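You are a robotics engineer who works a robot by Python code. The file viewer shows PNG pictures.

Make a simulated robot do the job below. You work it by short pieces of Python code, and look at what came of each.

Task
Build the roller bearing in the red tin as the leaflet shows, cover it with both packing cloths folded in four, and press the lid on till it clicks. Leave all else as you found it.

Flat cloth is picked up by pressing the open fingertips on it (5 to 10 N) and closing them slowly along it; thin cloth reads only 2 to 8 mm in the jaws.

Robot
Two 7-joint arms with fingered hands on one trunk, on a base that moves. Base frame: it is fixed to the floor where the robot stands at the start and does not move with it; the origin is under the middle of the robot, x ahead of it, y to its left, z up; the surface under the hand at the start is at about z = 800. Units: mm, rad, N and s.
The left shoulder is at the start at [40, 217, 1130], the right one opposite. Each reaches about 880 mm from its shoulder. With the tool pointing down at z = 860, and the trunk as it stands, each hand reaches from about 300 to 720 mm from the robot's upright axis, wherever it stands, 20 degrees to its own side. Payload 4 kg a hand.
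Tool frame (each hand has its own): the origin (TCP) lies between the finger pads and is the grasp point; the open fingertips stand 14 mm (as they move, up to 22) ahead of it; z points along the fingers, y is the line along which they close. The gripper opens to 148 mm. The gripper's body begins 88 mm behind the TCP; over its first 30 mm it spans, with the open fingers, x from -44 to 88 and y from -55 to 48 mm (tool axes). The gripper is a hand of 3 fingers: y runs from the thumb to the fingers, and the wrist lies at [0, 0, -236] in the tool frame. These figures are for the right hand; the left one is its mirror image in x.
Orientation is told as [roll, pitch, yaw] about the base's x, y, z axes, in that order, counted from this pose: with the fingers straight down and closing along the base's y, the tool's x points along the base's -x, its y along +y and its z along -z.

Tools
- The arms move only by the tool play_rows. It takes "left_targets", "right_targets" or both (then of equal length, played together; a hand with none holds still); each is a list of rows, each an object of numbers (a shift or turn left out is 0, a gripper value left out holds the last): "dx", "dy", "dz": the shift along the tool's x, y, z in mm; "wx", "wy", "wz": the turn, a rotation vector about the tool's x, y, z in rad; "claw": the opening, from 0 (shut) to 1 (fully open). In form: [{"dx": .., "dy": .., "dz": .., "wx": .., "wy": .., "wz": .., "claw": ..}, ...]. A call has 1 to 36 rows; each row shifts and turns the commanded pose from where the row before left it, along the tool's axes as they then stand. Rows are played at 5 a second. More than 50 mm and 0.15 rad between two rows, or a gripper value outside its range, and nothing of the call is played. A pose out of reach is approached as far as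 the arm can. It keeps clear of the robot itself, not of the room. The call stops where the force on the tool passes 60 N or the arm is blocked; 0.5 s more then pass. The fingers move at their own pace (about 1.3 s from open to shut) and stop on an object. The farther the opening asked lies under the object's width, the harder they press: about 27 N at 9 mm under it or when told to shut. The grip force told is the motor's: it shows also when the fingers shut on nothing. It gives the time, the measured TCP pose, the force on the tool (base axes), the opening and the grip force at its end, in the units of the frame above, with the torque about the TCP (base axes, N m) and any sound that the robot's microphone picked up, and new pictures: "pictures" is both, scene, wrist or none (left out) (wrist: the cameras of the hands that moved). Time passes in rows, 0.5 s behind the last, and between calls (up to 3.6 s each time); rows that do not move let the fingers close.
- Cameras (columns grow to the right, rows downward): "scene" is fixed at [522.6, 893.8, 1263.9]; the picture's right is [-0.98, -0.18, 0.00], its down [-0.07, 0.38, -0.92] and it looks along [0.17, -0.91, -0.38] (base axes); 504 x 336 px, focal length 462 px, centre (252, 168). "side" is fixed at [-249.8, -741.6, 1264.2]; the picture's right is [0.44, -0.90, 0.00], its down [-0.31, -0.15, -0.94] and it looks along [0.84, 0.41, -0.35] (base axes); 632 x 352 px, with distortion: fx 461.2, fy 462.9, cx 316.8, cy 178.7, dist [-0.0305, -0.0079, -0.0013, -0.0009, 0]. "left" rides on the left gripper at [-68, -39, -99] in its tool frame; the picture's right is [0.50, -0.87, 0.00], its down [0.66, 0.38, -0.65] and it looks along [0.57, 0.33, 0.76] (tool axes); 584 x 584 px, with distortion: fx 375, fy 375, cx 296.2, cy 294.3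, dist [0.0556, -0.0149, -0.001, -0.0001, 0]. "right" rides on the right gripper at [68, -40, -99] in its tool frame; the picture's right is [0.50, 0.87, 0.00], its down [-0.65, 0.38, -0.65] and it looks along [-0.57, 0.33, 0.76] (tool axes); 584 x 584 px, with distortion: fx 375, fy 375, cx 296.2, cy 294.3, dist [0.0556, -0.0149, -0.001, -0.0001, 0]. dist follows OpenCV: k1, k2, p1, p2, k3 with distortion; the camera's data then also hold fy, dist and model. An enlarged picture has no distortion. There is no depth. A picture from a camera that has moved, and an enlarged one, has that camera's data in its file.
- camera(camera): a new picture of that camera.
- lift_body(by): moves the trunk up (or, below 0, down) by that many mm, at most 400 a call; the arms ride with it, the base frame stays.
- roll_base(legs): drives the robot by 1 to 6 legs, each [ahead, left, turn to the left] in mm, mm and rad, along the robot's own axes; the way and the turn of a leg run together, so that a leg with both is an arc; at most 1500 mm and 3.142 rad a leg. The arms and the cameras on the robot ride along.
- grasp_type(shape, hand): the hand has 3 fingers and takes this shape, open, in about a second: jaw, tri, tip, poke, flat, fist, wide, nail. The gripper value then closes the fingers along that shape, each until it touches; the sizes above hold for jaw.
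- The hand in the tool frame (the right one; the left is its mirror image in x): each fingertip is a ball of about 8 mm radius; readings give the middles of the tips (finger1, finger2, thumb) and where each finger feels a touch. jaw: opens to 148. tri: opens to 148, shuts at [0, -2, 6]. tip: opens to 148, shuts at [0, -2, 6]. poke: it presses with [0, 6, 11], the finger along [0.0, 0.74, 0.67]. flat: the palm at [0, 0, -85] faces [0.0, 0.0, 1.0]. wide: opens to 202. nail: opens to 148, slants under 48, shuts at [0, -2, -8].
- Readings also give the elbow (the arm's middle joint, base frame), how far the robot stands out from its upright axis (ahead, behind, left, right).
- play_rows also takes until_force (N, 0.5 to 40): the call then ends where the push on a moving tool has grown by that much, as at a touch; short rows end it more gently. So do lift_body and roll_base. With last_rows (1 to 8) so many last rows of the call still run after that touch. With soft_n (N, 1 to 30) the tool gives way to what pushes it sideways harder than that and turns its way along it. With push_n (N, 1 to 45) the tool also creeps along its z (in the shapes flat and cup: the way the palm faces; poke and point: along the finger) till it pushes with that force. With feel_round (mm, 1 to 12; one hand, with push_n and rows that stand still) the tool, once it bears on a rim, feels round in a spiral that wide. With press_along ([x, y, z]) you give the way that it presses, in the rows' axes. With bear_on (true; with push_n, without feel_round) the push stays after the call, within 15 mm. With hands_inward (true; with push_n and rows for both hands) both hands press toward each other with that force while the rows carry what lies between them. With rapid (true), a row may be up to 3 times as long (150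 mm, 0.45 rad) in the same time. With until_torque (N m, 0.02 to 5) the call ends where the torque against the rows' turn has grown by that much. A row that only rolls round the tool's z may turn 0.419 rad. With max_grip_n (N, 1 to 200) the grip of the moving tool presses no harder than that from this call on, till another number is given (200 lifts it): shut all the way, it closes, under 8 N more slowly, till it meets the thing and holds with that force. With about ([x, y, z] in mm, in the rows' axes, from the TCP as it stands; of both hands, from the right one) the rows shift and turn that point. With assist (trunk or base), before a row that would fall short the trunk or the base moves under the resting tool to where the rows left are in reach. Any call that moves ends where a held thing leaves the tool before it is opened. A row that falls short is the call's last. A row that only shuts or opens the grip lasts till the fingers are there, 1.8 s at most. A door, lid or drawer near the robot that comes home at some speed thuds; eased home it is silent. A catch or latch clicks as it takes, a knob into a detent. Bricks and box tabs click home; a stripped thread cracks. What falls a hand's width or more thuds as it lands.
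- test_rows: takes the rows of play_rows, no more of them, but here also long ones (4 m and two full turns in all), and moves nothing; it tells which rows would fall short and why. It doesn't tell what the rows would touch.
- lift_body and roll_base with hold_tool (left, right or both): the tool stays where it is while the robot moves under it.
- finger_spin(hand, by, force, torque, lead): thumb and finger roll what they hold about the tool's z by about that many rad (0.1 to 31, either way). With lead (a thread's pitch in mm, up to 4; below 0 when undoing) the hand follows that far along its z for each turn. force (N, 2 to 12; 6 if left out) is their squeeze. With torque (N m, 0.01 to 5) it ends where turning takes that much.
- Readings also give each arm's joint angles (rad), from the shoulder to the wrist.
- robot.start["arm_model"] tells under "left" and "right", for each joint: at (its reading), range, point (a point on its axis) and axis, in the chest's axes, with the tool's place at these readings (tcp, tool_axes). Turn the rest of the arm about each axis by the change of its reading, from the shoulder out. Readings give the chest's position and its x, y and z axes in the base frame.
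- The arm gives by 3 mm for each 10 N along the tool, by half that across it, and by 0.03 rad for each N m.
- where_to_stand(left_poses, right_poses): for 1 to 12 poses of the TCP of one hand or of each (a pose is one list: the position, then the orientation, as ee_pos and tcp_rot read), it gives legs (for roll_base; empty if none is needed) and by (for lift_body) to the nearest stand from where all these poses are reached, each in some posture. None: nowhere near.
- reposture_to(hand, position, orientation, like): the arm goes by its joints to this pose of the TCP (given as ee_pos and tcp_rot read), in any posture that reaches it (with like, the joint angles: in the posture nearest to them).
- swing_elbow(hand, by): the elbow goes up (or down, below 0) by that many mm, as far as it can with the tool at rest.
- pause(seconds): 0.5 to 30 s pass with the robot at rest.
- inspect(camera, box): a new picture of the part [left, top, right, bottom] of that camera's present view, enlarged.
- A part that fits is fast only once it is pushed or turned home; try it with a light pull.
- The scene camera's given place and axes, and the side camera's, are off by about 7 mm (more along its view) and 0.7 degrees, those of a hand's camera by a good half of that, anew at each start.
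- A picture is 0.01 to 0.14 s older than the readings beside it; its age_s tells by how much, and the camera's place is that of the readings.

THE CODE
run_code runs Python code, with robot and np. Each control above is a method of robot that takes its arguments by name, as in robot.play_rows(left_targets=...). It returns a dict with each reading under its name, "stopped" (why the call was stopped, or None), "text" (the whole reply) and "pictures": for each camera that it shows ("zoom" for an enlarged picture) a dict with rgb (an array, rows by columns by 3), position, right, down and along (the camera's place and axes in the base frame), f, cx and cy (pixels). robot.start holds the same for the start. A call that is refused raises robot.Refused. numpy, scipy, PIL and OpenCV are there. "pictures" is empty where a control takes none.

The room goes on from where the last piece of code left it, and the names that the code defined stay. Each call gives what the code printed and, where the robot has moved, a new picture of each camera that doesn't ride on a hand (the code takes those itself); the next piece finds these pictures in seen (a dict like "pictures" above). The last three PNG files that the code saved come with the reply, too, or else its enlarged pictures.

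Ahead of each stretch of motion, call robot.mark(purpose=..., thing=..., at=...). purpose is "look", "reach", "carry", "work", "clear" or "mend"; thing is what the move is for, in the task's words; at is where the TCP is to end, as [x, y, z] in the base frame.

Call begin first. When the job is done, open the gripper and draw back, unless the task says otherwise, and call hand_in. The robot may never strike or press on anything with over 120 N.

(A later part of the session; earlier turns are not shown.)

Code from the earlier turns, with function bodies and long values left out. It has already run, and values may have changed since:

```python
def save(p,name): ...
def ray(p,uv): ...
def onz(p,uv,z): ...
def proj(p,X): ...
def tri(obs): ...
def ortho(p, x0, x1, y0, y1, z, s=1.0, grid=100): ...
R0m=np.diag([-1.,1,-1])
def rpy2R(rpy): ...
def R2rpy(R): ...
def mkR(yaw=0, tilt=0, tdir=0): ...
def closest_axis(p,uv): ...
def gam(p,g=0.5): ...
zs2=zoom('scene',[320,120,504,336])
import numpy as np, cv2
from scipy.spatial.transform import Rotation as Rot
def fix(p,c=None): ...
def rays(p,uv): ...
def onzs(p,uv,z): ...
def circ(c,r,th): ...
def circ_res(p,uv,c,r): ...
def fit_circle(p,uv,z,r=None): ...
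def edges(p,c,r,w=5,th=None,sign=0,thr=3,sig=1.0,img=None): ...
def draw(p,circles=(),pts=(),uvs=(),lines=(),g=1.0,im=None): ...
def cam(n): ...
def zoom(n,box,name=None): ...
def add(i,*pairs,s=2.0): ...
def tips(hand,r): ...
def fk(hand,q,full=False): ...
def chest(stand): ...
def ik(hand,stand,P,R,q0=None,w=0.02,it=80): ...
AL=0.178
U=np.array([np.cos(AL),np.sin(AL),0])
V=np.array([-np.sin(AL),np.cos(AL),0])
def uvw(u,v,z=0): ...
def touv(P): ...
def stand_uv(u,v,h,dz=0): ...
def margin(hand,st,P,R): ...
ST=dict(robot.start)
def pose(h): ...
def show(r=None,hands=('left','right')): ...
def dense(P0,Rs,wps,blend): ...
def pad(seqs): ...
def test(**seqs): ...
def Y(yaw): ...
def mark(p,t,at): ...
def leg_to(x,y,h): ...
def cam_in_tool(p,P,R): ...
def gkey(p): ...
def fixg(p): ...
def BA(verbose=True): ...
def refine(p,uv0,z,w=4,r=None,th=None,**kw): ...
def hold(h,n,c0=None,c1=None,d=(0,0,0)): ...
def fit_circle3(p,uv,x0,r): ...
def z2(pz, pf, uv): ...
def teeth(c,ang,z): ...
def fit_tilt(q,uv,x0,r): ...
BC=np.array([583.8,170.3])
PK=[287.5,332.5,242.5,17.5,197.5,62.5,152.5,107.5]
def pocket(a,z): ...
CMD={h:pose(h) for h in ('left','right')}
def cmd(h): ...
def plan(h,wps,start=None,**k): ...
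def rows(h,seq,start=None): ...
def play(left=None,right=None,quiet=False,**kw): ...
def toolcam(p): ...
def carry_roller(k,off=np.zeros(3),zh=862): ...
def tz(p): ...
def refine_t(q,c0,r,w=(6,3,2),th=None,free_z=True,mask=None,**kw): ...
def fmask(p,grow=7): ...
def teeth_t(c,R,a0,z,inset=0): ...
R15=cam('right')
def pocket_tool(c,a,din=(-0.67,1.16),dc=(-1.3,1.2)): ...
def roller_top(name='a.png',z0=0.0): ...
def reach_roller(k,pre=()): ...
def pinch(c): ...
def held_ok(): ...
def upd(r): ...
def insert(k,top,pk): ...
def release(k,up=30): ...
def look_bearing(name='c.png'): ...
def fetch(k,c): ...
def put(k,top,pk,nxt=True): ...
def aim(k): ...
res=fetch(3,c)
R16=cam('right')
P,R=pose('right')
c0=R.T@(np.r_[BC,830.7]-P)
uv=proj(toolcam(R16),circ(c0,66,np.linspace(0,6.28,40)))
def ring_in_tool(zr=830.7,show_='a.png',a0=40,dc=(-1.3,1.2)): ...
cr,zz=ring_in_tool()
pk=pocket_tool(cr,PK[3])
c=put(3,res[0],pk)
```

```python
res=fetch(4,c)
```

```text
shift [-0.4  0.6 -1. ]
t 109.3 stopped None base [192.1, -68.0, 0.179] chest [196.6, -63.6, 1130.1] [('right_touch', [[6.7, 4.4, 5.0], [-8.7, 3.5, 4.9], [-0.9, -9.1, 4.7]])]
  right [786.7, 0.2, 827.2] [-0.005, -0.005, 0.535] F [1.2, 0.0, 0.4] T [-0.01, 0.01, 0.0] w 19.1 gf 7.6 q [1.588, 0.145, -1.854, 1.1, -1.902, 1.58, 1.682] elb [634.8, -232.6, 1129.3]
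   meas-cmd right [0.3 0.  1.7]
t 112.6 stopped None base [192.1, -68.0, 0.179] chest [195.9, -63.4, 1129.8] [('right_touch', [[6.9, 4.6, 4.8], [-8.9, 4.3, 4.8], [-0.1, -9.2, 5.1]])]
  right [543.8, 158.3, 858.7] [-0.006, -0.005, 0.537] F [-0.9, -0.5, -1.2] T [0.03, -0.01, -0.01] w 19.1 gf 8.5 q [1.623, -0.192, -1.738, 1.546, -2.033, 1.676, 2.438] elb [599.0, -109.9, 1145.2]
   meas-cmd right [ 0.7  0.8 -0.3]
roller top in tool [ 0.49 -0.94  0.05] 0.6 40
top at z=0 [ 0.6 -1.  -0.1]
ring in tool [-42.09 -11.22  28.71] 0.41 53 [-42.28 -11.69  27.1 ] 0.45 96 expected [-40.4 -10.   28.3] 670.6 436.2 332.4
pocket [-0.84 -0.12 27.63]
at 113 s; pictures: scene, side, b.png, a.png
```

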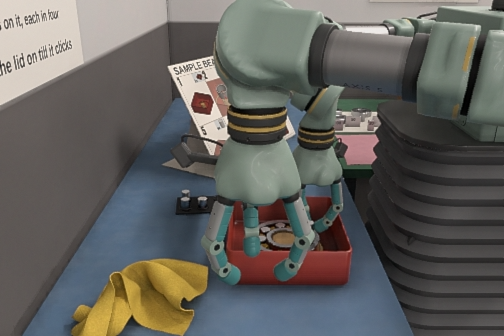

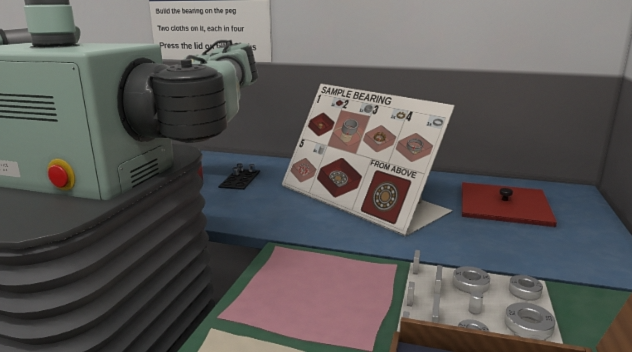

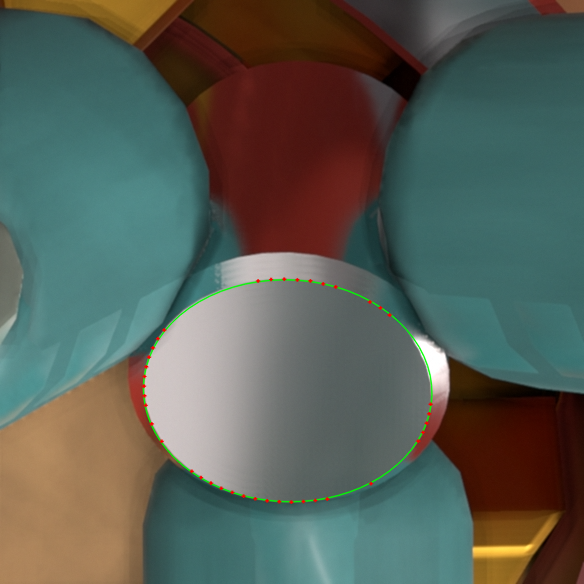

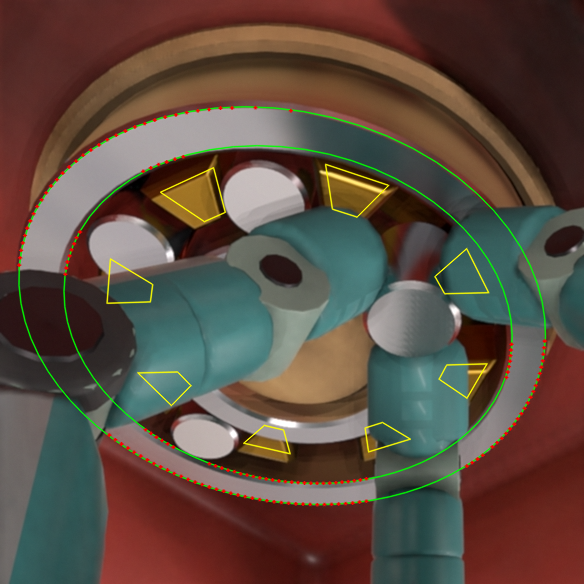

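```python
c=put(4,np.array([0.3,-0.85,0]),res[1])
```

```text
shift [0.7 1.2 0. ] down 10.6
t 114.0 stopped None base [192.0, -68.0, 0.179] chest [195.9, -63.5, 1129.8] [('right_touch', [[7.0, 4.2, 5.2], [-8.5, 3.7, 5.4], [-1.0, -8.6, 5.5]])]
  right [543.4, 157.6, 848.7] [-0.006, -0.005, 0.535] F [0.1, -0.3, -0.4] T [0.05, 0.01, -0.03] w 19.1 gf 8.0 q [1.604, -0.195, -1.752, 1.534, -2.044, 1.662, 2.436] elb [599.3, -110.8, 1136.6]
   meas-cmd right [-0.4 -1.   0.3]
inserted True
t 118.1 stopped None base [192.1, -68.0, 0.179] chest [196.3, -64.4, 1129.7] []
  right [778.3, 36.0, 827.6] [-0.007, -0.006, 0.536] F [0.3, 0.5, -0.4] T [0.0, -0.01, -0.02] w 29.3 gf 0.1 q [1.576, 0.054, -1.838, 1.026, -1.913, 1.6, 1.693] elb [628.2, -199.0, 1125.1]
   meas-cmd right [ 2.  -0.3  1.3]
roller top in tool [1.43 0.61 1.02] 0.39 64
at 118 s; pictures: scene, side, a.png, c.png
```

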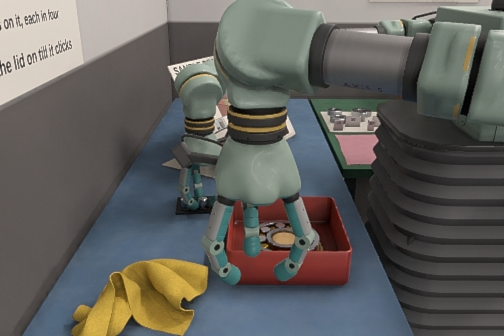

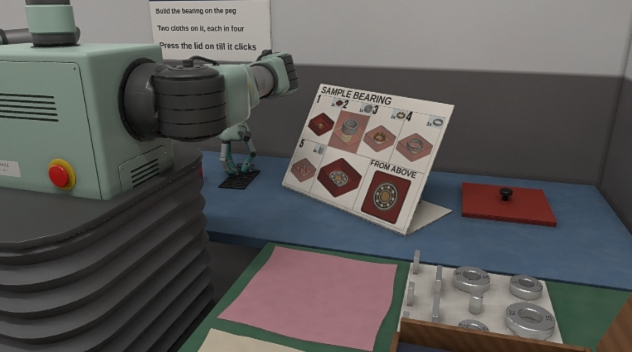

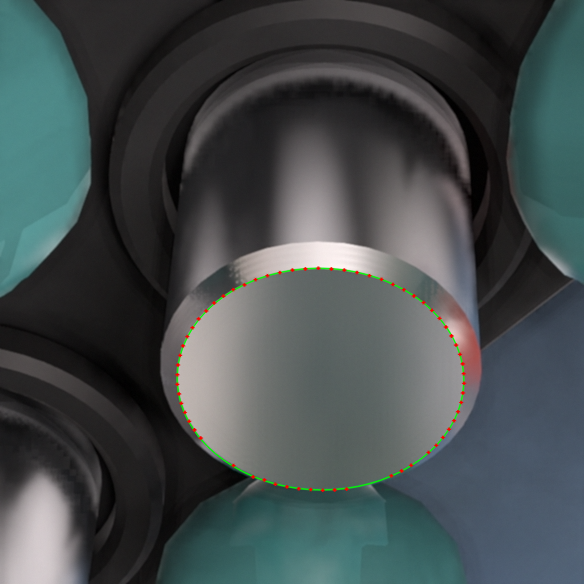

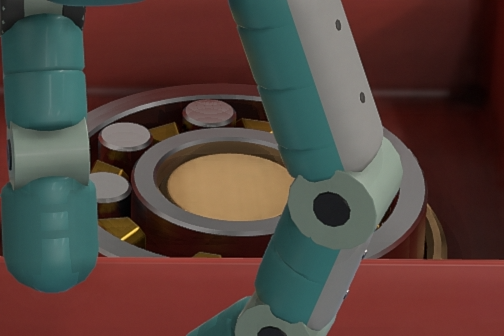

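```python
res=fetch(5,c)
```

```text
shift [-1.3  0.5 -1.2]
t 119.9 stopped None base [192.1, -68.0, 0.179] chest [196.3, -64.4, 1129.7] [('right_touch', [[8.6, 5.7, 3.9], [-6.9, 4.5, 4.0], [0.1, -9.1, 3.7]])]
  right [775.0, 36.3, 826.4] [-0.005, -0.004, 0.535] F [0.7, 0.5, -0.8] T [-0.05, -0.02, 0.0] w 20.4 gf 8.3 q [1.574, 0.056, -1.838, 1.033, -1.915, 1.597, 1.702] elb [629.5, -198.9, 1126.9]
   meas-cmd right [-0.  -0.5  1.4]
t 122.9 stopped None base [192.1, -68.0, 0.179] chest [196.3, -63.4, 1130.0] [('right_touch', [[8.5, 4.6, 4.0], [-6.7, 3.5, 4.1], [-0.5, -8.4, 4.1]])]
  right [604.7, 208.8, 858.9] [-0.007, -0.002, 0.534] F [0.6, 0.1, 1.1] T [0.0, -0.02, 0.0] w 20.3 gf 8.6 q [1.625, -0.332, -1.782, 1.1, -1.934, 1.667, 2.122] elb [573.6, -72.6, 1142.8]
   meas-cmd right [ 1.2  0.6 -0.1]
roller top in tool [ 1.89 -1.1  -1.94] 0.56 43
top at z=0 [ 0.53 -0.4  -0.1 ]
ring in tool [ 36.92 -23.32  29.35] 0.16 70 [ 37.3  -23.43  26.5 ] 0.17 72 expected [ 37.6 -22.3  28.3] 457.9 314.0 353.5
pocket [ 1.46  0.83 27.83]
at 123 s; pictures: scene, side, b.png, a.png
```

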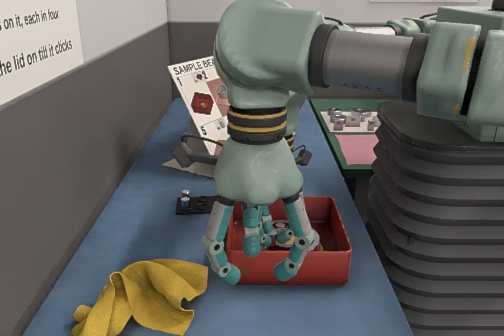

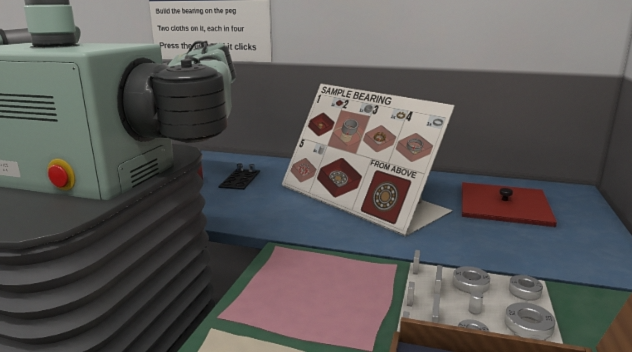

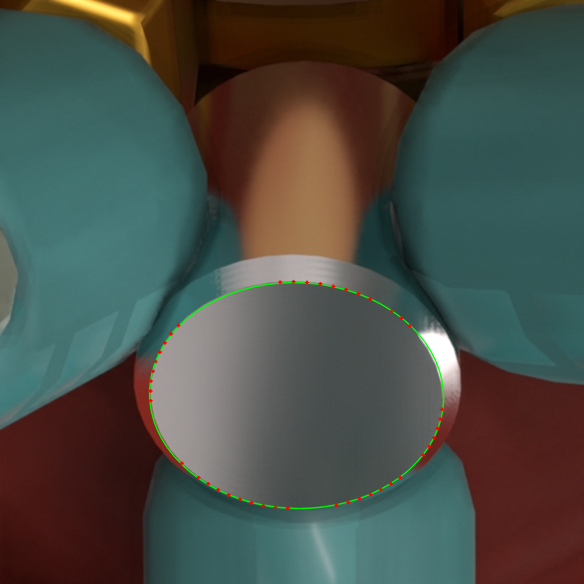

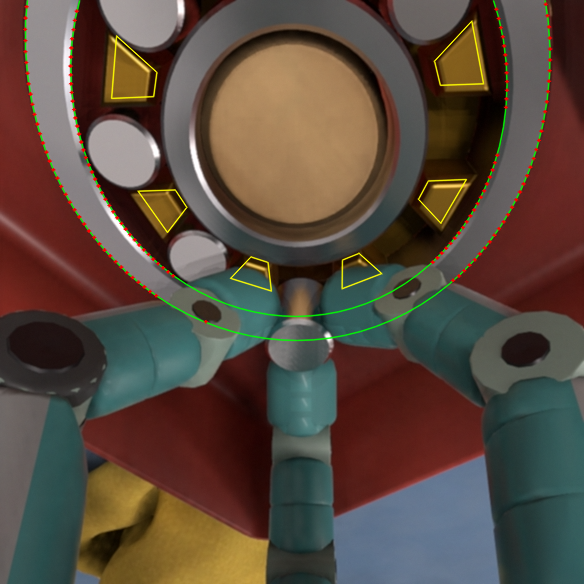

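```python
c=put(5,res[0],res[1]+[-0.35,-0.6,0])
```

```text
shift [-0.7  0.2  0. ] down 10.8
t 125.1 stopped None base [192.1, -68.0, 0.179] chest [196.3, -63.2, 1130.0] [('right_touch', [[7.2, 5.1, 3.8], [-6.8, 3.7, 4.4], [0.3, -8.5, 3.9]])]
  right [603.9, 208.0, 848.2] [-0.004, -0.004, 0.535] F [0.4, 0.7, -0.6] T [0.07, 0.01, 0.03] w 19.9 gf 8.0 q [1.604, -0.33, -1.791, 1.101, -1.943, 1.649, 2.135] elb [577.0, -70.9, 1136.7]
   meas-cmd right [ 1.1 -0.4  0. ]
inserted True
t 130.0 stopped None base [192.1, -68.0, 0.179] chest [197.1, -64.9, 1129.8] []
  right [821.6, 9.9, 828.5] [-0.004, -0.004, 0.535] F [0.0, -0.6, -0.5] T [-0.04, -0.03, 0.0] w 30.5 gf 0.1 q [1.567, 0.035, -1.871, 0.803, -1.85, 1.607, 1.482] elb [626.3, -192.0, 1120.1]
   meas-cmd right [0.2 0.3 1.9]
roller top in tool [0.   0.7  0.97] 0.36 59
at 130 s; pictures: scene, side, a.png, c.png
```

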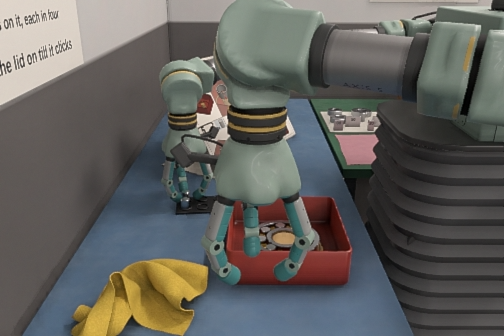

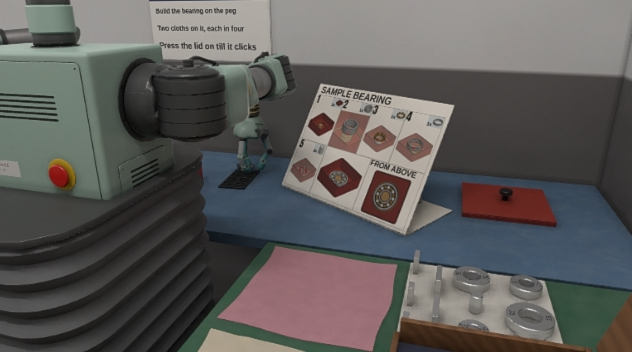

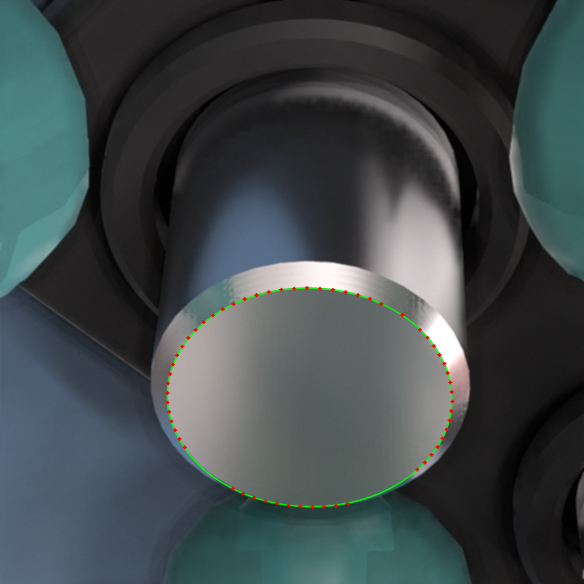

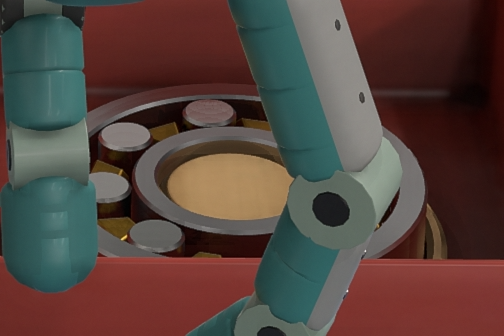

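```python
res=fetch(6,c)
def inner_off(name='c.png'):
    cr,zz=ring_in_tool(show_=None);qz=toolcam(zz);m=fmask(zz);P,R=pose('right')
    ci,e,rms=refine_t(qz,cr,32.3,w=(6,3,2),th=np.linspace(0,2*np.pi,120),mask=m,sign=-1,free_z=False)
    print('inner',ci.round(2),rms,len(e),'world offset',(R@(ci-cr)).round(2))
    save(draw(qz,circles=[(ci,32.3)],uvs=e),name);return cr,(R@(ci-cr))[:2]
if res: cr,din=inner_off()
```

```text
shift [-0.1  1.3 -1.2]
t 132.0 stopped None base [192.1, -68.0, 0.179] chest [197.1, -64.8, 1129.8] [('right_touch', [[7.6, 6.1, 3.6], [-7.8, 3.4, 3.1], [0.1, -10.7, 4.5]])]
  right [820.5, 9.4, 828.3] [-0.004, -0.004, 0.535] F [-0.6, -0.2, -0.2] T [-0.03, 0.03, 0.02] w 21.4 gf 8.1 q [1.566, 0.033, -1.871, 0.799, -1.85, 1.607, 1.482] elb [629.0, -194.7, 1118.0]
   meas-cmd right [-0.8 -1.5  2.8]
t 136.2 stopped None base [192.1, -68.0, 0.179] chest [196.3, -62.9, 1129.1] [('right_touch', [[7.0, 5.3, 4.3], [-7.6, 4.0, 3.8], [0.2, -9.3, 4.5]])]
  right [545.2, 189.3, 858.8] [-0.004, -0.004, 0.535] F [0.0, 0.4, -0.2] T [0.0, -0.02, -0.04] w 21.4 gf 7.8 q [1.63, -0.279, -1.749, 1.395, -1.993, 1.667, 2.372] elb [583.5, -83.3, 1145.9]
   meas-cmd right [-0.7 -0.7 -0.2]
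roller top in tool [ 1.63 -1.34 -0.23] 0.57 54
top at z=0 [ 1.54 -1.29 -0.1 ]
ring in tool [-23.55 -37.77  29.24] 0.36 61 [-23.16 -38.01  27.01] 0.37 66 expected [-23.4 -35.9  28.3] 637.3 489.2 445.3
pocket [-0.92 -0.89 27.89]
ring in tool [-23.55 -37.78  29.24] 0.34 61 [-23.16 -38.01  27.01] 0.37 66 expected [-23.4 -35.9  28.3] 637.3 489.2 445.3
inner [-23.47 -37.5   28.13] 0.33200728391494005 49 world offset [-0.1  0.4 -0. ]
at 136 s; pictures: scene, side, b.png, a.png, c.png
```

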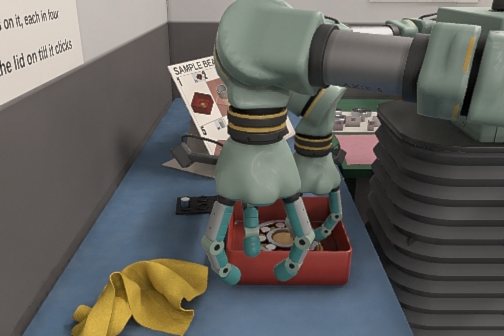

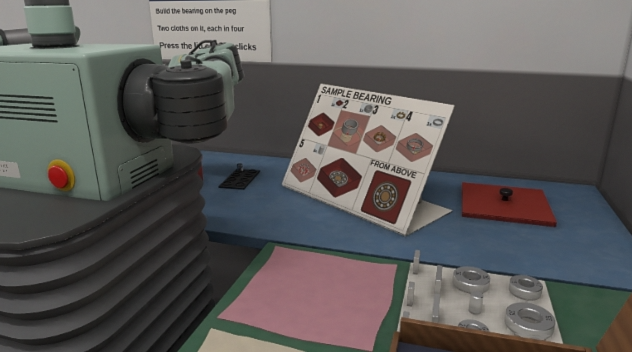

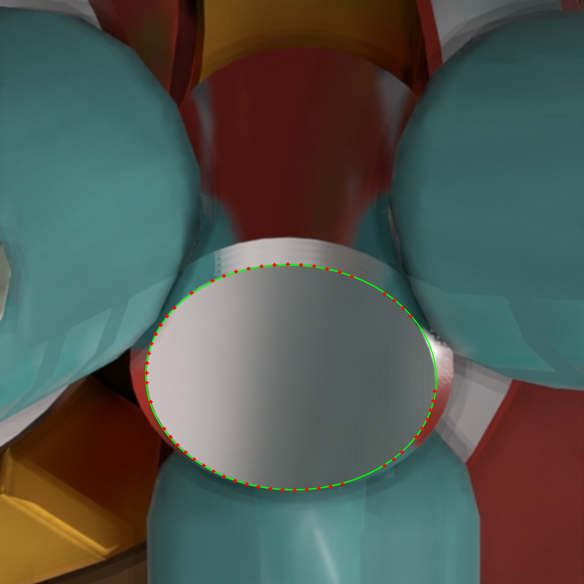

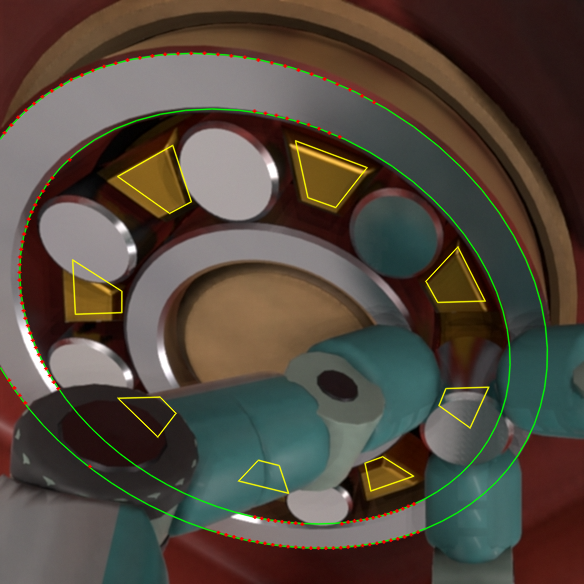

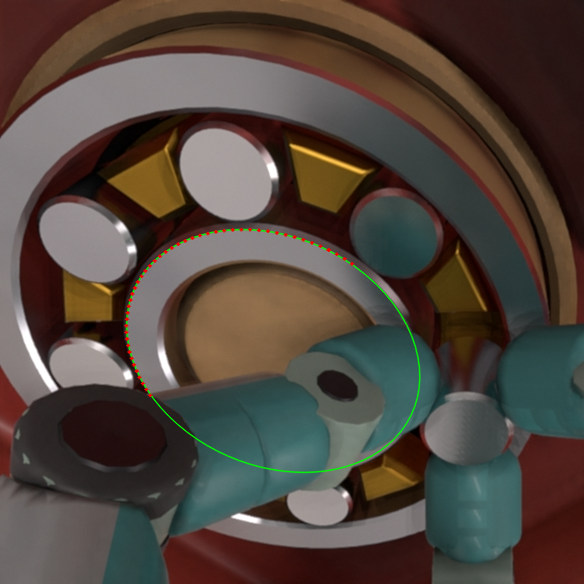

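```python
pk=pocket_tool(cr,PK[6],din=din);print(pk)
c=put(6,np.array([0.8,-0.9,0]),pk)
```

```text
[-1.148 -1.263 27.893]
shift [2.  0.7 0. ] down 10.9
t 137.7 stopped None base [192.0, -68.0, 0.179] chest [196.0, -62.8, 1129.1] [('right_touch', [[7.0, 4.2, 4.1], [-8.4, 3.7, 4.5], [0.4, -9.6, 4.3]])]
  right [549.1, 189.3, 848.5] [-0.004, -0.004, 0.535] F [-1.4, 1.4, -0.4] T [0.01, 0.03, -0.02] w 21.2 gf 7.5 q [1.611, -0.283, -1.763, 1.379, -2.0, 1.651, 2.367] elb [584.1, -86.5, 1138.6]
   meas-cmd right [ 1.2 -1.4  0.4]
inserted True
t 143.1 stopped None base [192.1, -68.0, 0.179] chest [197.6, -64.7, 1129.3] []
  right [813.0, 45.9, 828.2] [-0.009, -0.005, 0.537] F [0.1, 0.4, 0.0] T [0.02, 0.02, 0.02] w 28.5 gf 0.0 q [1.557, -0.066, -1.866, 0.698, -1.85, 1.632, 1.473] elb [615.8, -153.9, 1116.9]
   meas-cmd right [ 2.1 -0.6  2. ]
roller top in tool [1.28 0.59 1.24] 0.42 67
at 143 s; pictures: scene, side, a.png, c.png
```

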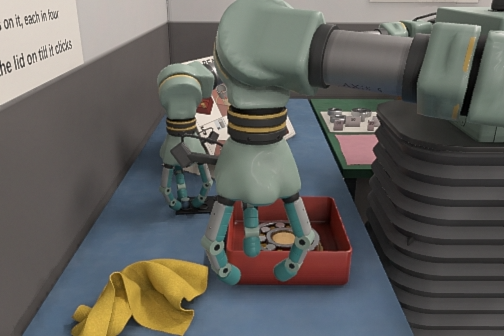

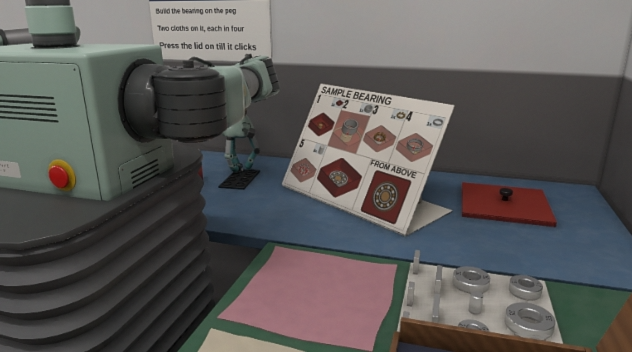

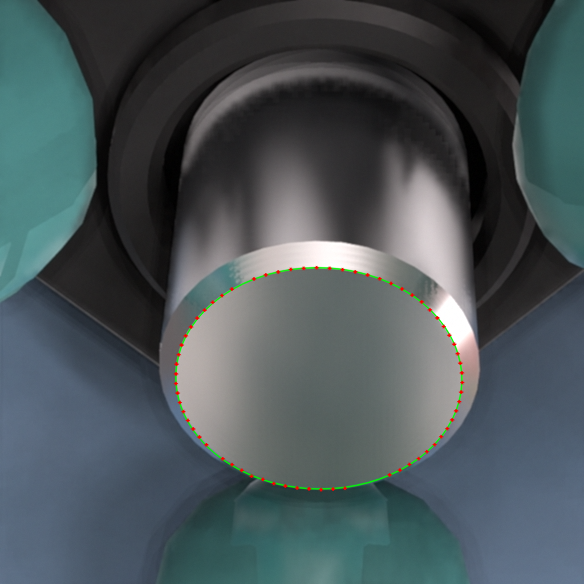

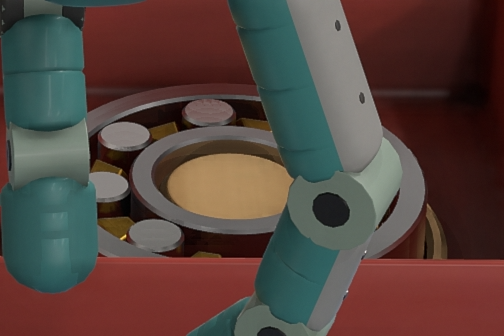

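```python
res=fetch(7,c+[0,0,0.6])
if res: cr,din=inner_off()
```

```text
shift [-1.1  0.6 -2. ]
t 144.9 stopped None base [192.1, -68.0, 0.179] chest [197.6, -64.7, 1129.3] [('right_touch', [[7.2, 4.1, 5.4], [-7.4, 4.1, 4.9], [0.2, -10.1, 4.9]])]
  right [810.1, 47.0, 825.7] [-0.005, -0.005, 0.536] F [-0.8, -0.7, -0.1] T [-0.01, 0.01, 0.0] w 19.1 gf 8.3 q [1.553, -0.065, -1.866, 0.707, -1.852, 1.627, 1.48] elb [616.5, -155.9, 1115.4]
   meas-cmd right [ 0.3 -0.1  1.5]
t 148.9 stopped None base [192.1, -68.0, 0.179] chest [196.0, -62.6, 1129.9] [('right_touch', [[6.9, 4.0, 4.5], [-8.4, 2.1, 4.3], [0.4, -10.2, 4.9]])]
  right [570.9, 211.0, 859.7] [-0.005, -0.005, 0.536] F [0.2, 0.7, -0.3] T [0.0, -0.02, 0.01] w 19.2 gf 7.9 q [1.625, -0.337, -1.759, 1.206, -1.967, 1.676, 2.236] elb [571.0, -70.1, 1145.0]
   meas-cmd right [-0.1 -0.   0.7]
roller top in tool [ 0.82 -1.18 -1.11] 0.39 68
top at z=0 [ 0.07 -0.8  -0.1 ]
ring in tool [  9.25 -43.61  30.56] 0.24 65 [  9.97 -43.27  27.67] 0.17 34 expected [  9.8 -41.4  29.2] 563.6 433.0 435.2
pocket [ 0.56 -1.04 28.95]
ring in tool [  9.25 -43.61  30.56] 0.24 65 [  9.97 -43.28  27.67] 0.17 34 expected [  9.8 -41.4  29.2] 563.6 433.0 435.2
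inner [  9.05 -43.8   29.12] 0.4882359497253812 49 world offset [ 0.67 -0.02  0.  ]
at 149 s; pictures: scene, side, b.png, a.png, c.png
```

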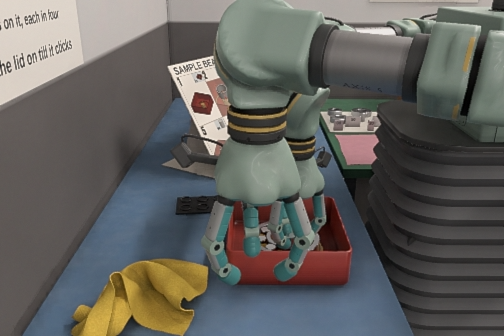

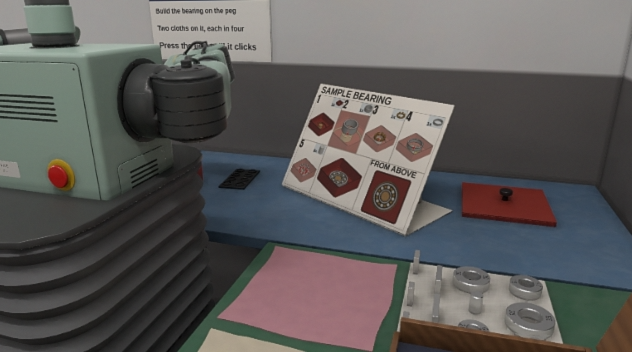

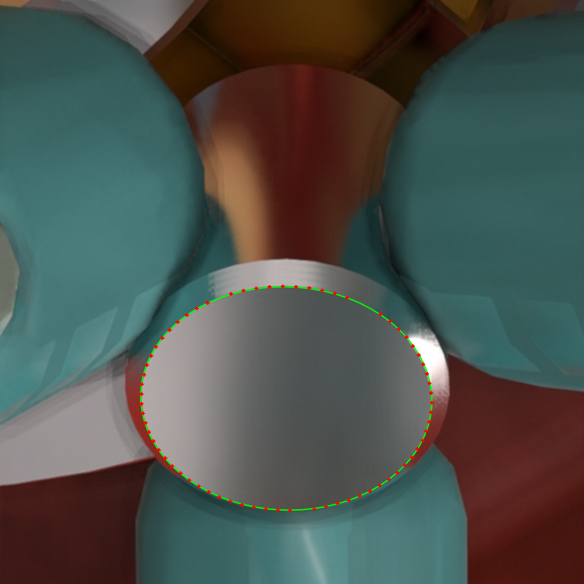

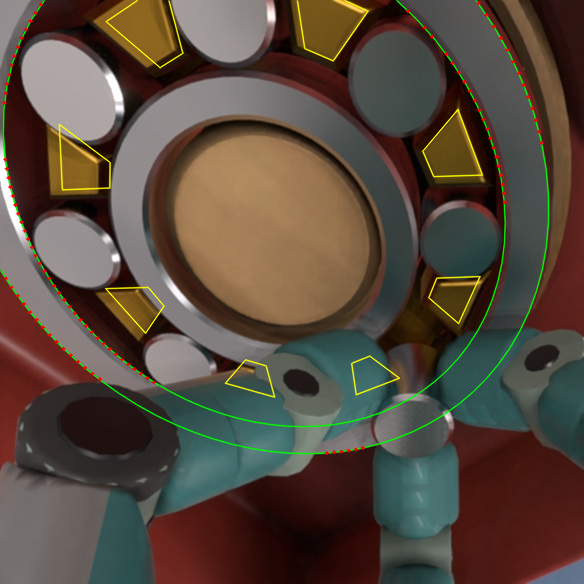

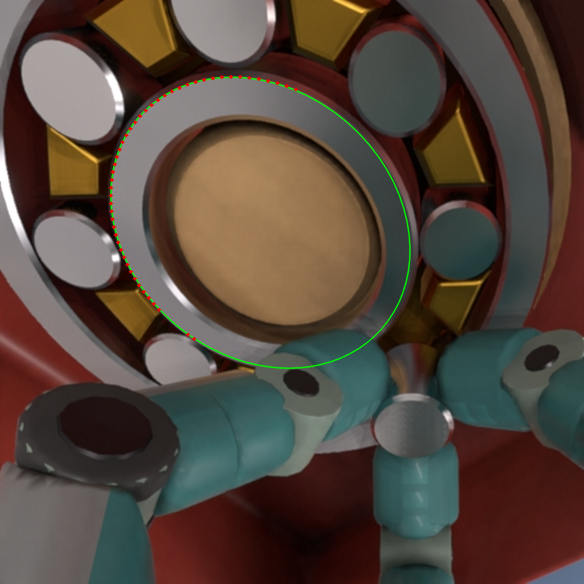

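```python
pk=pocket_tool(cr,PK[7],din=(0.3,0),dc=(-0.7,1.0));print(pk)
ok=insert(7,res[0],pk);print(ok)
if ok:
    pre=release(7);P,R=pre[-1][:2]
    s=pre+plan('right',[([P[0],P[1],885],None,0.25),([565,135,925],None,0.75)],v=32,acc=11,blend=25,start=(P,R,0.2))
    r=play(right=s)
    zz=zoom('right',[150,60,450,360],'a.png');look_bearing('b.png')
```

```text
[ 0.221 -1.834 28.955]
shift [ 0.5 -1.   0. ] down 12.0
t 150.5 stopped None base [192.1, -68.0, 0.179] chest [195.9, -62.5, 1130.0] [('right_touch', [[7.8, 4.3, 4.4], [-8.0, 4.1, 3.1], [-1.1, -11.3, 6.4]])]
  right [572.8, 209.4, 847.7] [-0.008, -0.006, 0.537] F [-1.0, 0.2, 1.8] T [-0.05, -0.04, -0.04] w 19.2 gf 7.6 q [1.602, -0.335, -1.772, 1.204, -1.977, 1.658, 2.243] elb [572.0, -67.7, 1137.1]
   meas-cmd right [ 1.3 -0.6  0.7]
True
t 153.5 stopped None base [192.0, -68.0, 0.179] chest [196.1, -63.0, 1129.9] []
  right [564.6, 134.5, 924.5] [-0.004, -0.006, 0.535] F [0.3, -0.3, -0.6] T [0.0, 0.01, 0.0] w 106.4 gf 0.0 q [1.756, -0.112, -1.679, 1.581, -1.932, 1.738, 2.351] elb [607.0, -141.5, 1193.6]
   meas-cmd right [-0.4 -0.5 -0.5]
at 154 s; pictures: scene, side, a.png, b.png
```

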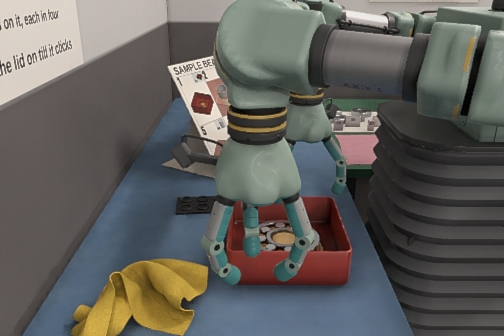

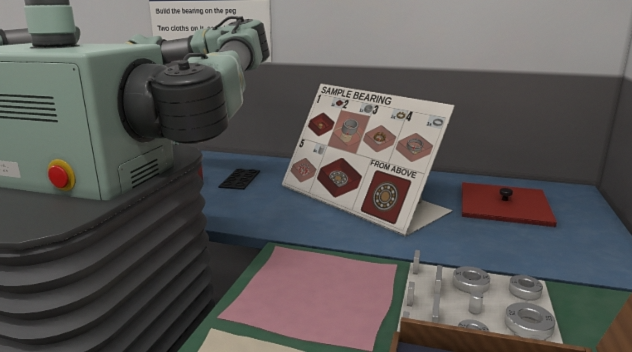

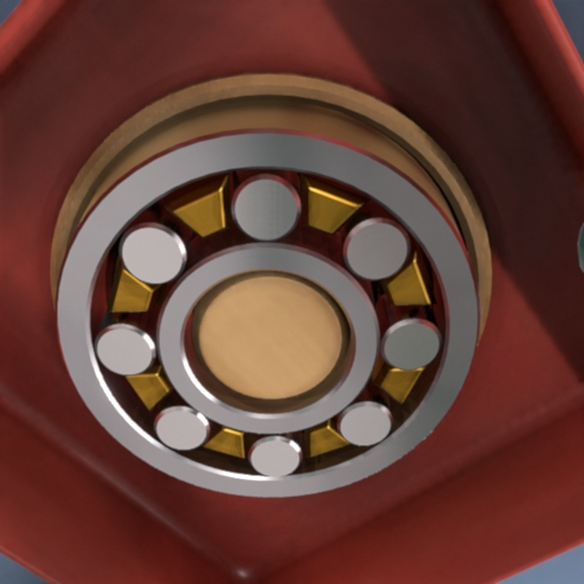

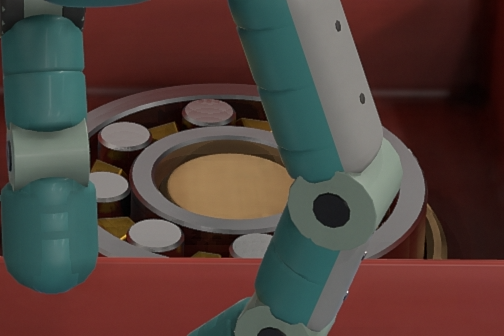

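```python
tt=onzs(fixg(zz),[(267,210),(376,251),(411,345),(365,425),(276,456),(182,429),(126,350),(153,255)],830.5);d=tt-tt.mean(0);print(tt.mean(0),np.hypot(d[:,0],d[:,1]).round(1))
zd5=zoom('side',[160,225,440,352],'a.png');q=fixg(zd5)
print({k:v for k,v in zd5.items() if k in('f','cx','cy')})
for hd in (-1.393,-1.2):
  st=stand_uv(150,-20,hd);print(np.round(st,2))
  for name,hand,P in [('pinkFar','left',uvw(382,-590,812)),('pinkFar','right',uvw(185,-590,812)),('pinkNear','left',uvw(382,-380,812)),('pinkNear','right',uvw(185,-380,812)),('crFar','left',uvw(112,-590,812)),('crFar','right',uvw(-85,-590,812)),('crNear','left',uvw(112,-380,812)),('crNear','right',uvw(-85,-380,812)),('tin','left',uvw(604,63,850)),('tin hi','left',uvw(604,63,1020)),('tin','left',uvw(560,63,850)),('tin','left',uvw(604,10,850)),('tin','left',uvw(604,120,850))]:
    q_,e,er,pts=ik(hand,st,P,Y(hd));print(name,hand,round(margin(hand,st,P,R0m)),round(e,1),round(er,2),q_.round(2),touv(pts[3]).round(0),pts[3][2].round(0))
```

```text
[585.29  170.789 830.5  ] [42.3 42.6 42.2 42.4 42.7 42.5 43.1 43.2]
{'f': 1032.0, 'cx': 353.6, 'cy': -58.4}
[151.17   6.88  -1.39   0.  ]
pinkFar left 533 0.0 0.0 [ 1.48  0.62 -1.68  1.4  -2.13  1.68 -1.29] [ 555. -376.] 1097.0
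pinkFar right 590 0.0 0.0 [ 1.5  -0.   -1.75  1.04 -2.04  1.65  2.12] [ -36. -427.] 1099.0
pinkNear left 327 0.0 0.0 [ 1.43  0.95 -1.71  2.3  -2.33  1.73 -0.73] [ 645. -298.] 1092.0
pinkNear right 413 0.0 0.0 [ 1.48  0.13 -1.75  1.97 -2.25  1.71  2.9 ] [ -87. -427.] 1092.0
crFar left 590 0.0 0.0 [ 1.46 -0.   -1.66  1.03 -2.16  1.73 -1.06] [ 335. -426.] 1086.0
crFar right 533 0.0 0.0 [ 1.54  0.62 -1.79  1.4  -2.03  1.59  1.88] [-255. -378.] 1112.0
crNear left 414 0.0 0.0 [ 1.41  0.14 -1.67  1.96 -2.35  1.84 -0.32] [ 387. -424.] 1067.0
crNear right 328 0.0 0.0 [ 1.52  0.94 -1.83  2.3  -2.29  1.64  2.46] [-346. -300.] 1110.0
tin left 273 2.8 0.01 [ 0.57  2.54 -2.2   2.48 -2.32  0.23 -1.44] [594. 106.] 1361.0
tin hi left 298 80.4 0.08 [ 1.57  2.54 -0.95  2.34 -2.34  2.83 -2.97] [594. 223.] 1148.0
tin left 236 26.0 0.07 [ 0.58  2.54 -2.31  2.48 -2.39  0.14 -1.41] [592. 112.] 1359.0
tin left 253 15.3 0.04 [ 0.73  2.54 -1.99  2.48 -1.95  0.54 -1.8 ] [597. 135.] 1334.0
tin left 304 1.7 0.01 [ 0.56  2.54 -2.39  2.38 -2.83  0.04 -0.98] [591. 108.] 1363.0
[151.17   6.88  -1.2    0.  ]
pinkFar left 575 0.0 0.0 [ 1.47  0.32 -1.67  1.15 -2.12  1.7  -1.25] [ 522. -352.] 1092.0
pinkFar right 548 0.0 0.0 [ 1.52  0.29 -1.76  1.32 -2.06  1.63  2.11] [ -61. -470.] 1104.0
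pinkNear left 368 0.0 0.0 [ 1.43  0.7  -1.69  2.14 -2.31  1.76 -0.65] [ 636. -270.] 1085.0
pinkNear right 375 0.0 0.0 [ 1.49  0.33 -1.77  2.12 -2.28  1.71  2.86] [ -76. -468.] 1095.0
crFar left 630 0.0 0.0 [ 1.44 -0.34 -1.66  0.64 -2.14  1.74 -1.12] [ 287. -375.] 1084.0
crFar right 494 0.0 0.0 [ 1.56  0.91 -1.83  1.61 -2.04  1.56  1.81] [-274. -397.] 1120.0
crNear left 450 0.0 0.0 [ 1.4  -0.05 -1.66  1.81 -2.35  1.85 -0.28] [ 391. -381.] 1065.0
crNear right 289 0.0 0.0 [ 1.53  1.21 -1.88  2.44 -2.34  1.63  2.35] [-350. -321.] 1114.0
tin left 252 15.7 0.04 [ 1.04  2.54 -1.85  2.48 -1.99  1.02 -1.92] [550. 268.] 1265.0
tin hi left 279 0.0 0.0 [ 1.65  2.52 -0.96  2.48 -2.2   2.69 -2.66] [543. 302.] 1125.0
tin left 212 40.6 0.11 [ 0.92  2.54 -1.93  2.48 -1.88  0.8  -1.94] [553. 251.] 1295.0
tin left 240 23.4 0.06 [ 1.22  2.38 -1.75  2.48 -2.05  1.3  -1.85] [594. 258.] 1210.0
tin left 276 0.6 0.0 [ 0.65  2.54 -2.04  2.48 -2.06  0.42 -1.68] [561. 202.] 1349.0
at 154 s; pictures: a.png
```

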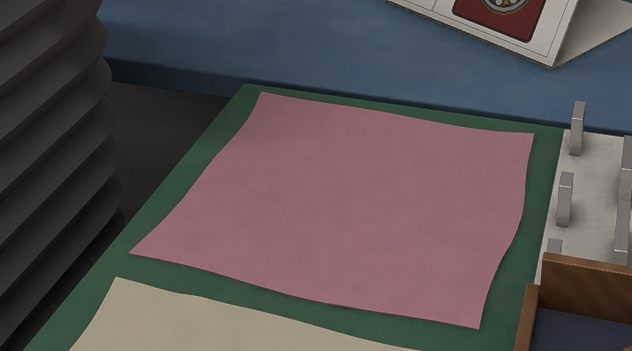

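```python
def orthouv(p,u0,u1,v0,v1,z,s=1.0,grid=50):
    # seen as from the robot facing the green table: up = -v, left = +u
    vs=np.arange(v0,v1,s);us=np.arange(u1,u0,-s)
    Vv,Uu=np.meshgrid(vs,us,indexing='ij')
    P=np.outer(Uu.ravel(),U)+np.outer(Vv.ravel(),V)+np.array([0,0,z])
    uv=proj(p,P).reshape(Uu.shape+(2,)).astype(np.float32)
    c=(P-p['position']); dep=c@p['along']; rr=np.hypot(c@p['right'],c@p['down'])/np.maximum(dep,1e-6)
    uv[((dep<=0)|(rr>1.3)).reshape(Uu.shape)]=-100
    im=cv2.remap(np.ascontiguousarray(p['rgb']),uv[...,0],uv[...,1],cv2.INTER_CUBIC)
    if grid:
        ov=im.copy()
        for v in np.arange(np.ceil(v0/grid)*grid,v1,grid): r=int(round((v-v0)/s));cv2.line(ov,(0,r),(im.shape[1],r),(255,255,0),1)
        for u in np.arange(np.ceil(u0/grid)*grid,u1,grid): c=int(round((u1-u)/s));cv2.line(ov,(c,0),(c,im.shape[0]),(255,255,0),1)
        im=cv2.addWeighted(ov,.25,im,.75,0)
        for v in np.arange(np.ceil(v0/grid)*grid,v1,grid): cv2.putText(im,str(int(v)),(2,int(round((v-v0)/s))-2),0,0.38,(255,255,0),1)
        for u in np.arange(np.ceil(u0/grid)*grid,u1,grid): cv2.putText(im,str(int(u)),(int(round((u1-u)/s))+2,im.shape[0]-4),0,0.38,(255,255,0),1)
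    return im
save(orthouv(fixg(zd5),-150,480,-720,-300,797,0.7),'a.png');save(orthouv(fixg(zs2),-150,480,-720,-300,797,0.7),'b.png')
print([touv(x).round(0) for x in onzs(fixg(zd5),[(261,92),(534,134),(479,328),(129,252),(116,277),(247,83)],797)])
print('box corner',touv(onz(fixg(zd5),(527,285),860)),touv(onz(fixg(zd5),(527,285),850)))
```

```text
[array([ 410., -363.]), array([ 404., -617.]), array([ 153., -612.]), array([ 161., -358.]), array([ 133., -363.]), array([ 423., -344.])]
box corner [ 123.075 -642.979] [ 135.843 -641.913]
at 154 s; pictures: a.png, b.png
```

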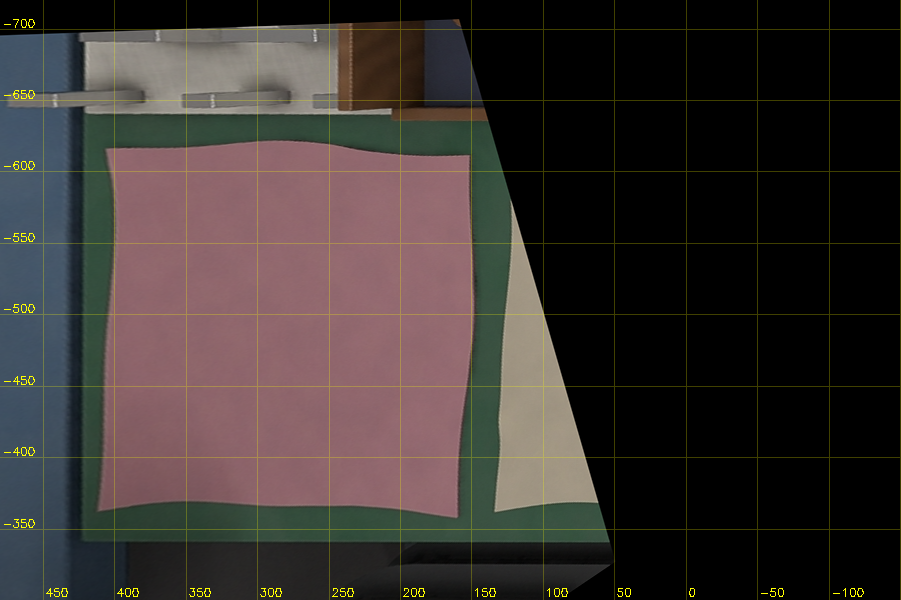

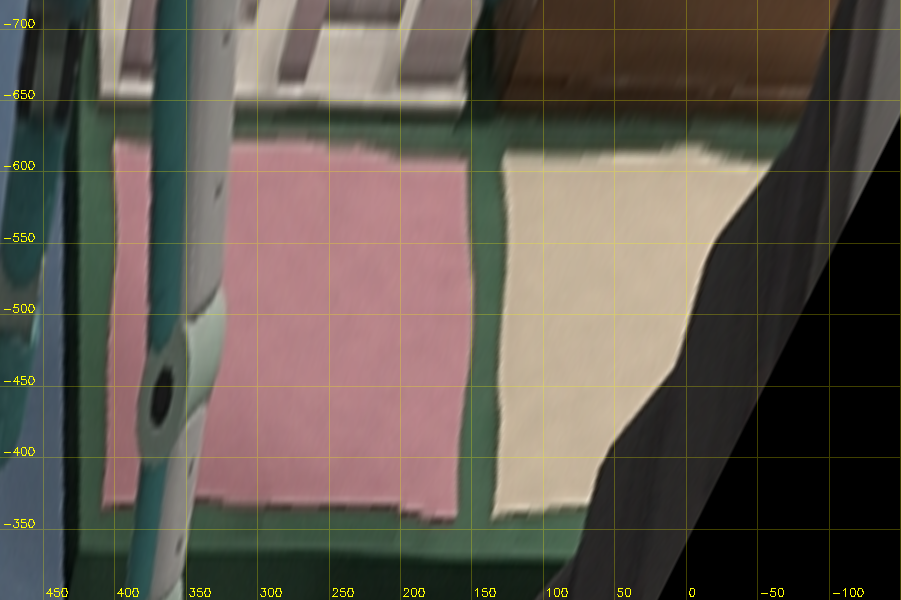

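```python
def rf(x,y,z,base=None):
    bx,by,h=base or ST['robot x, y, heading'];return np.array([bx+x*np.cos(h)-y*np.sin(h),by+x*np.sin(h)+y*np.cos(h),z])
h0=ST['robot x, y, heading'][2];OP=42/148
sL=plan('left',[(rf(440,235,935),Y(h0+np.radians(15)),OP)],v=36,acc=11)
sR=plan('right',[(rf(455,0,935),Y(h0+np.radians(45)),OP)],v=36,acc=11,n=len(sL))
test(left=sL,right=sR)
mark('reach','pink packing cloth',rf(440,235,935))
r=play(left=sL,right=sR)
HG=AL-np.pi/2;st=stand_uv(150,-25,HG);lg=leg_to(*st[:3]);print(lg)
# trunk clearance along the arc (front 245, rear 280, half-width 178, corner radius 130)
def trunk_clear(x,y,h):
    pts=[]
    for cx in (245-130,-280+130):
        for cy in (48,-48): pts.append(touv(rf(cx,cy,0,(x,y,h))))
    pts=np.array(pts);return 438-(pts[:,0].max()+130),(pts[:,1].min()-130)+342
def arc(legs,base=None):
    x,y,h=base or ST['robot x, y, heading'];out=[]
    for lg in legs:
        for k in range(20):
            hm=h+lg[2]/40;x+=(lg[0]*np.cos(hm)-lg[1]*np.sin(hm))/20;y+=(lg[0]*np.sin(hm)+lg[1]*np.cos(hm))/20;h+=lg[2]/20;out.append((x,y,h))
    return out
print(np.round([trunk_clear(*b) for b in arc([lg])[::2]]).T)
```

```text
9 rows: every row is in reach
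left fingertips at the last pose, as now bent (base frame): [[600.0, 266.0, 930.0], [552.0, 244.0, 930.0], [595.0, 214.0, 930.0]]
right fingertips at the last pose, as now bent (base frame): [[582.0, -14.0, 929.0], [645.0, 77.0, 929.0], [691.0, -23.0, 930.0]]
t 155.9 stopped None base [192.0, -68.0, 0.179] chest [196.2, -64.9, 1128.1] []
  left [581.8, 242.1, 935.1] [-0.002, 0.003, 0.44] F [0.2, -0.3, 0.5] T [0.01, 0.02, 0.0] w 42.4 gf 0.0 q [1.728, 0.871, -1.635, 2.033, -2.075, 1.915, -0.766] elb [400.2, 451.5, 1168.4]
  right [639.9, 12.9, 936.4] [-0.006, 0.004, 0.96] F [-0.3, -0.4, -0.4] T [-0.01, 0.02, -0.03] w 41.7 gf 0.0 q [1.82, 0.229, -1.759, 1.745, -1.874, 1.689, 1.752] elb [624.4, -262.5, 1215.0]
   meas-cmd left [-1.3  0.5  0.1]
   meas-cmd right [ 0.2 -0.1  1.4]
[-80.76808242912028, 38.52640752797071, -1.5717963267948967]
[[ 17.  19.  24.  31.  40.  50.  62.  75.  89. 103.]
 [ 56.  45.  36.  30.  28.  29.  33.  41.  51.  64.]]
at 156 s; pictures: scene, side
```

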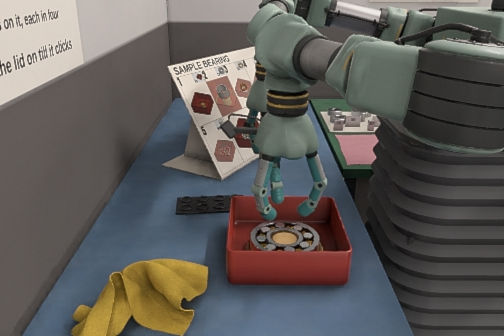

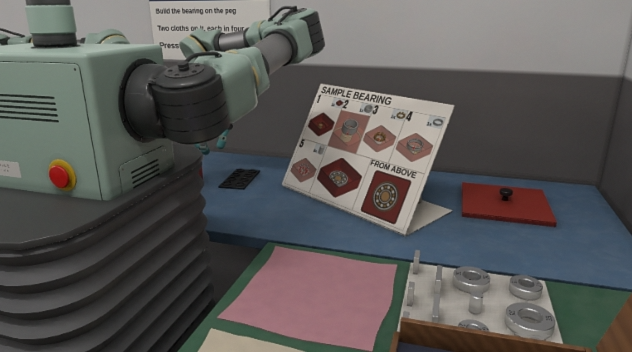

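```python
def drive(legs,**k):
    b0=list(ST['robot x, y, heading']);r=upd(robot.roll_base(legs=legs,**k));b1=ST['robot x, y, heading']
    Rz=Rot.from_euler('z',b1[2]-b0[2]).as_matrix()
    for h in CMD:
        P,R=CMD[h];CMD[h]=(np.array([b1[0],b1[1],0])+Rz@(P-np.array([b0[0],b0[1],0])),Rz@R)
    show(r);print('base uv',touv(b1),[(pose(h)[0]-CMD[h][0]).round(1) for h in CMD]);return r
mark('reach','pink packing cloth',rf(440,235,935,st[:3]))
r=drive([lg])
L20=cam('left');R20=cam('right');save(L20,'a.png');save(R20,'b.png')
```

```text
t 160.2 stopped None base [155.9, 0.9, -1.382] chest [154.6, -1.3, 1131.1] []
  left [467.4, -381.6, 935.0] [-0.003, 0.001, -1.114] F [0.1, 0.1, 0.1] T [0.0, -0.02, 0.02] w 42.4 gf 0.1 q [1.728, 0.871, -1.635, 2.033, -2.075, 1.915, -0.766] elb [677.5, -194.1, 1166.8]
  right [239.6, -441.8, 935.4] [-0.009, 0.004, -0.594] F [-0.2, 0.2, -0.1] T [0.0, 0.01, 0.02] w 41.8 gf 0.1 q [1.819, 0.229, -1.759, 1.745, -1.874, 1.689, 1.752] elb [-39.1, -436.8, 1213.6]
base uv [153.596 -26.718] [array([-1.9,  5.6,  0. ]), array([-1.7,  4.2,  0.4])]
at 160 s; pictures: scene, side, a.png, b.png
```

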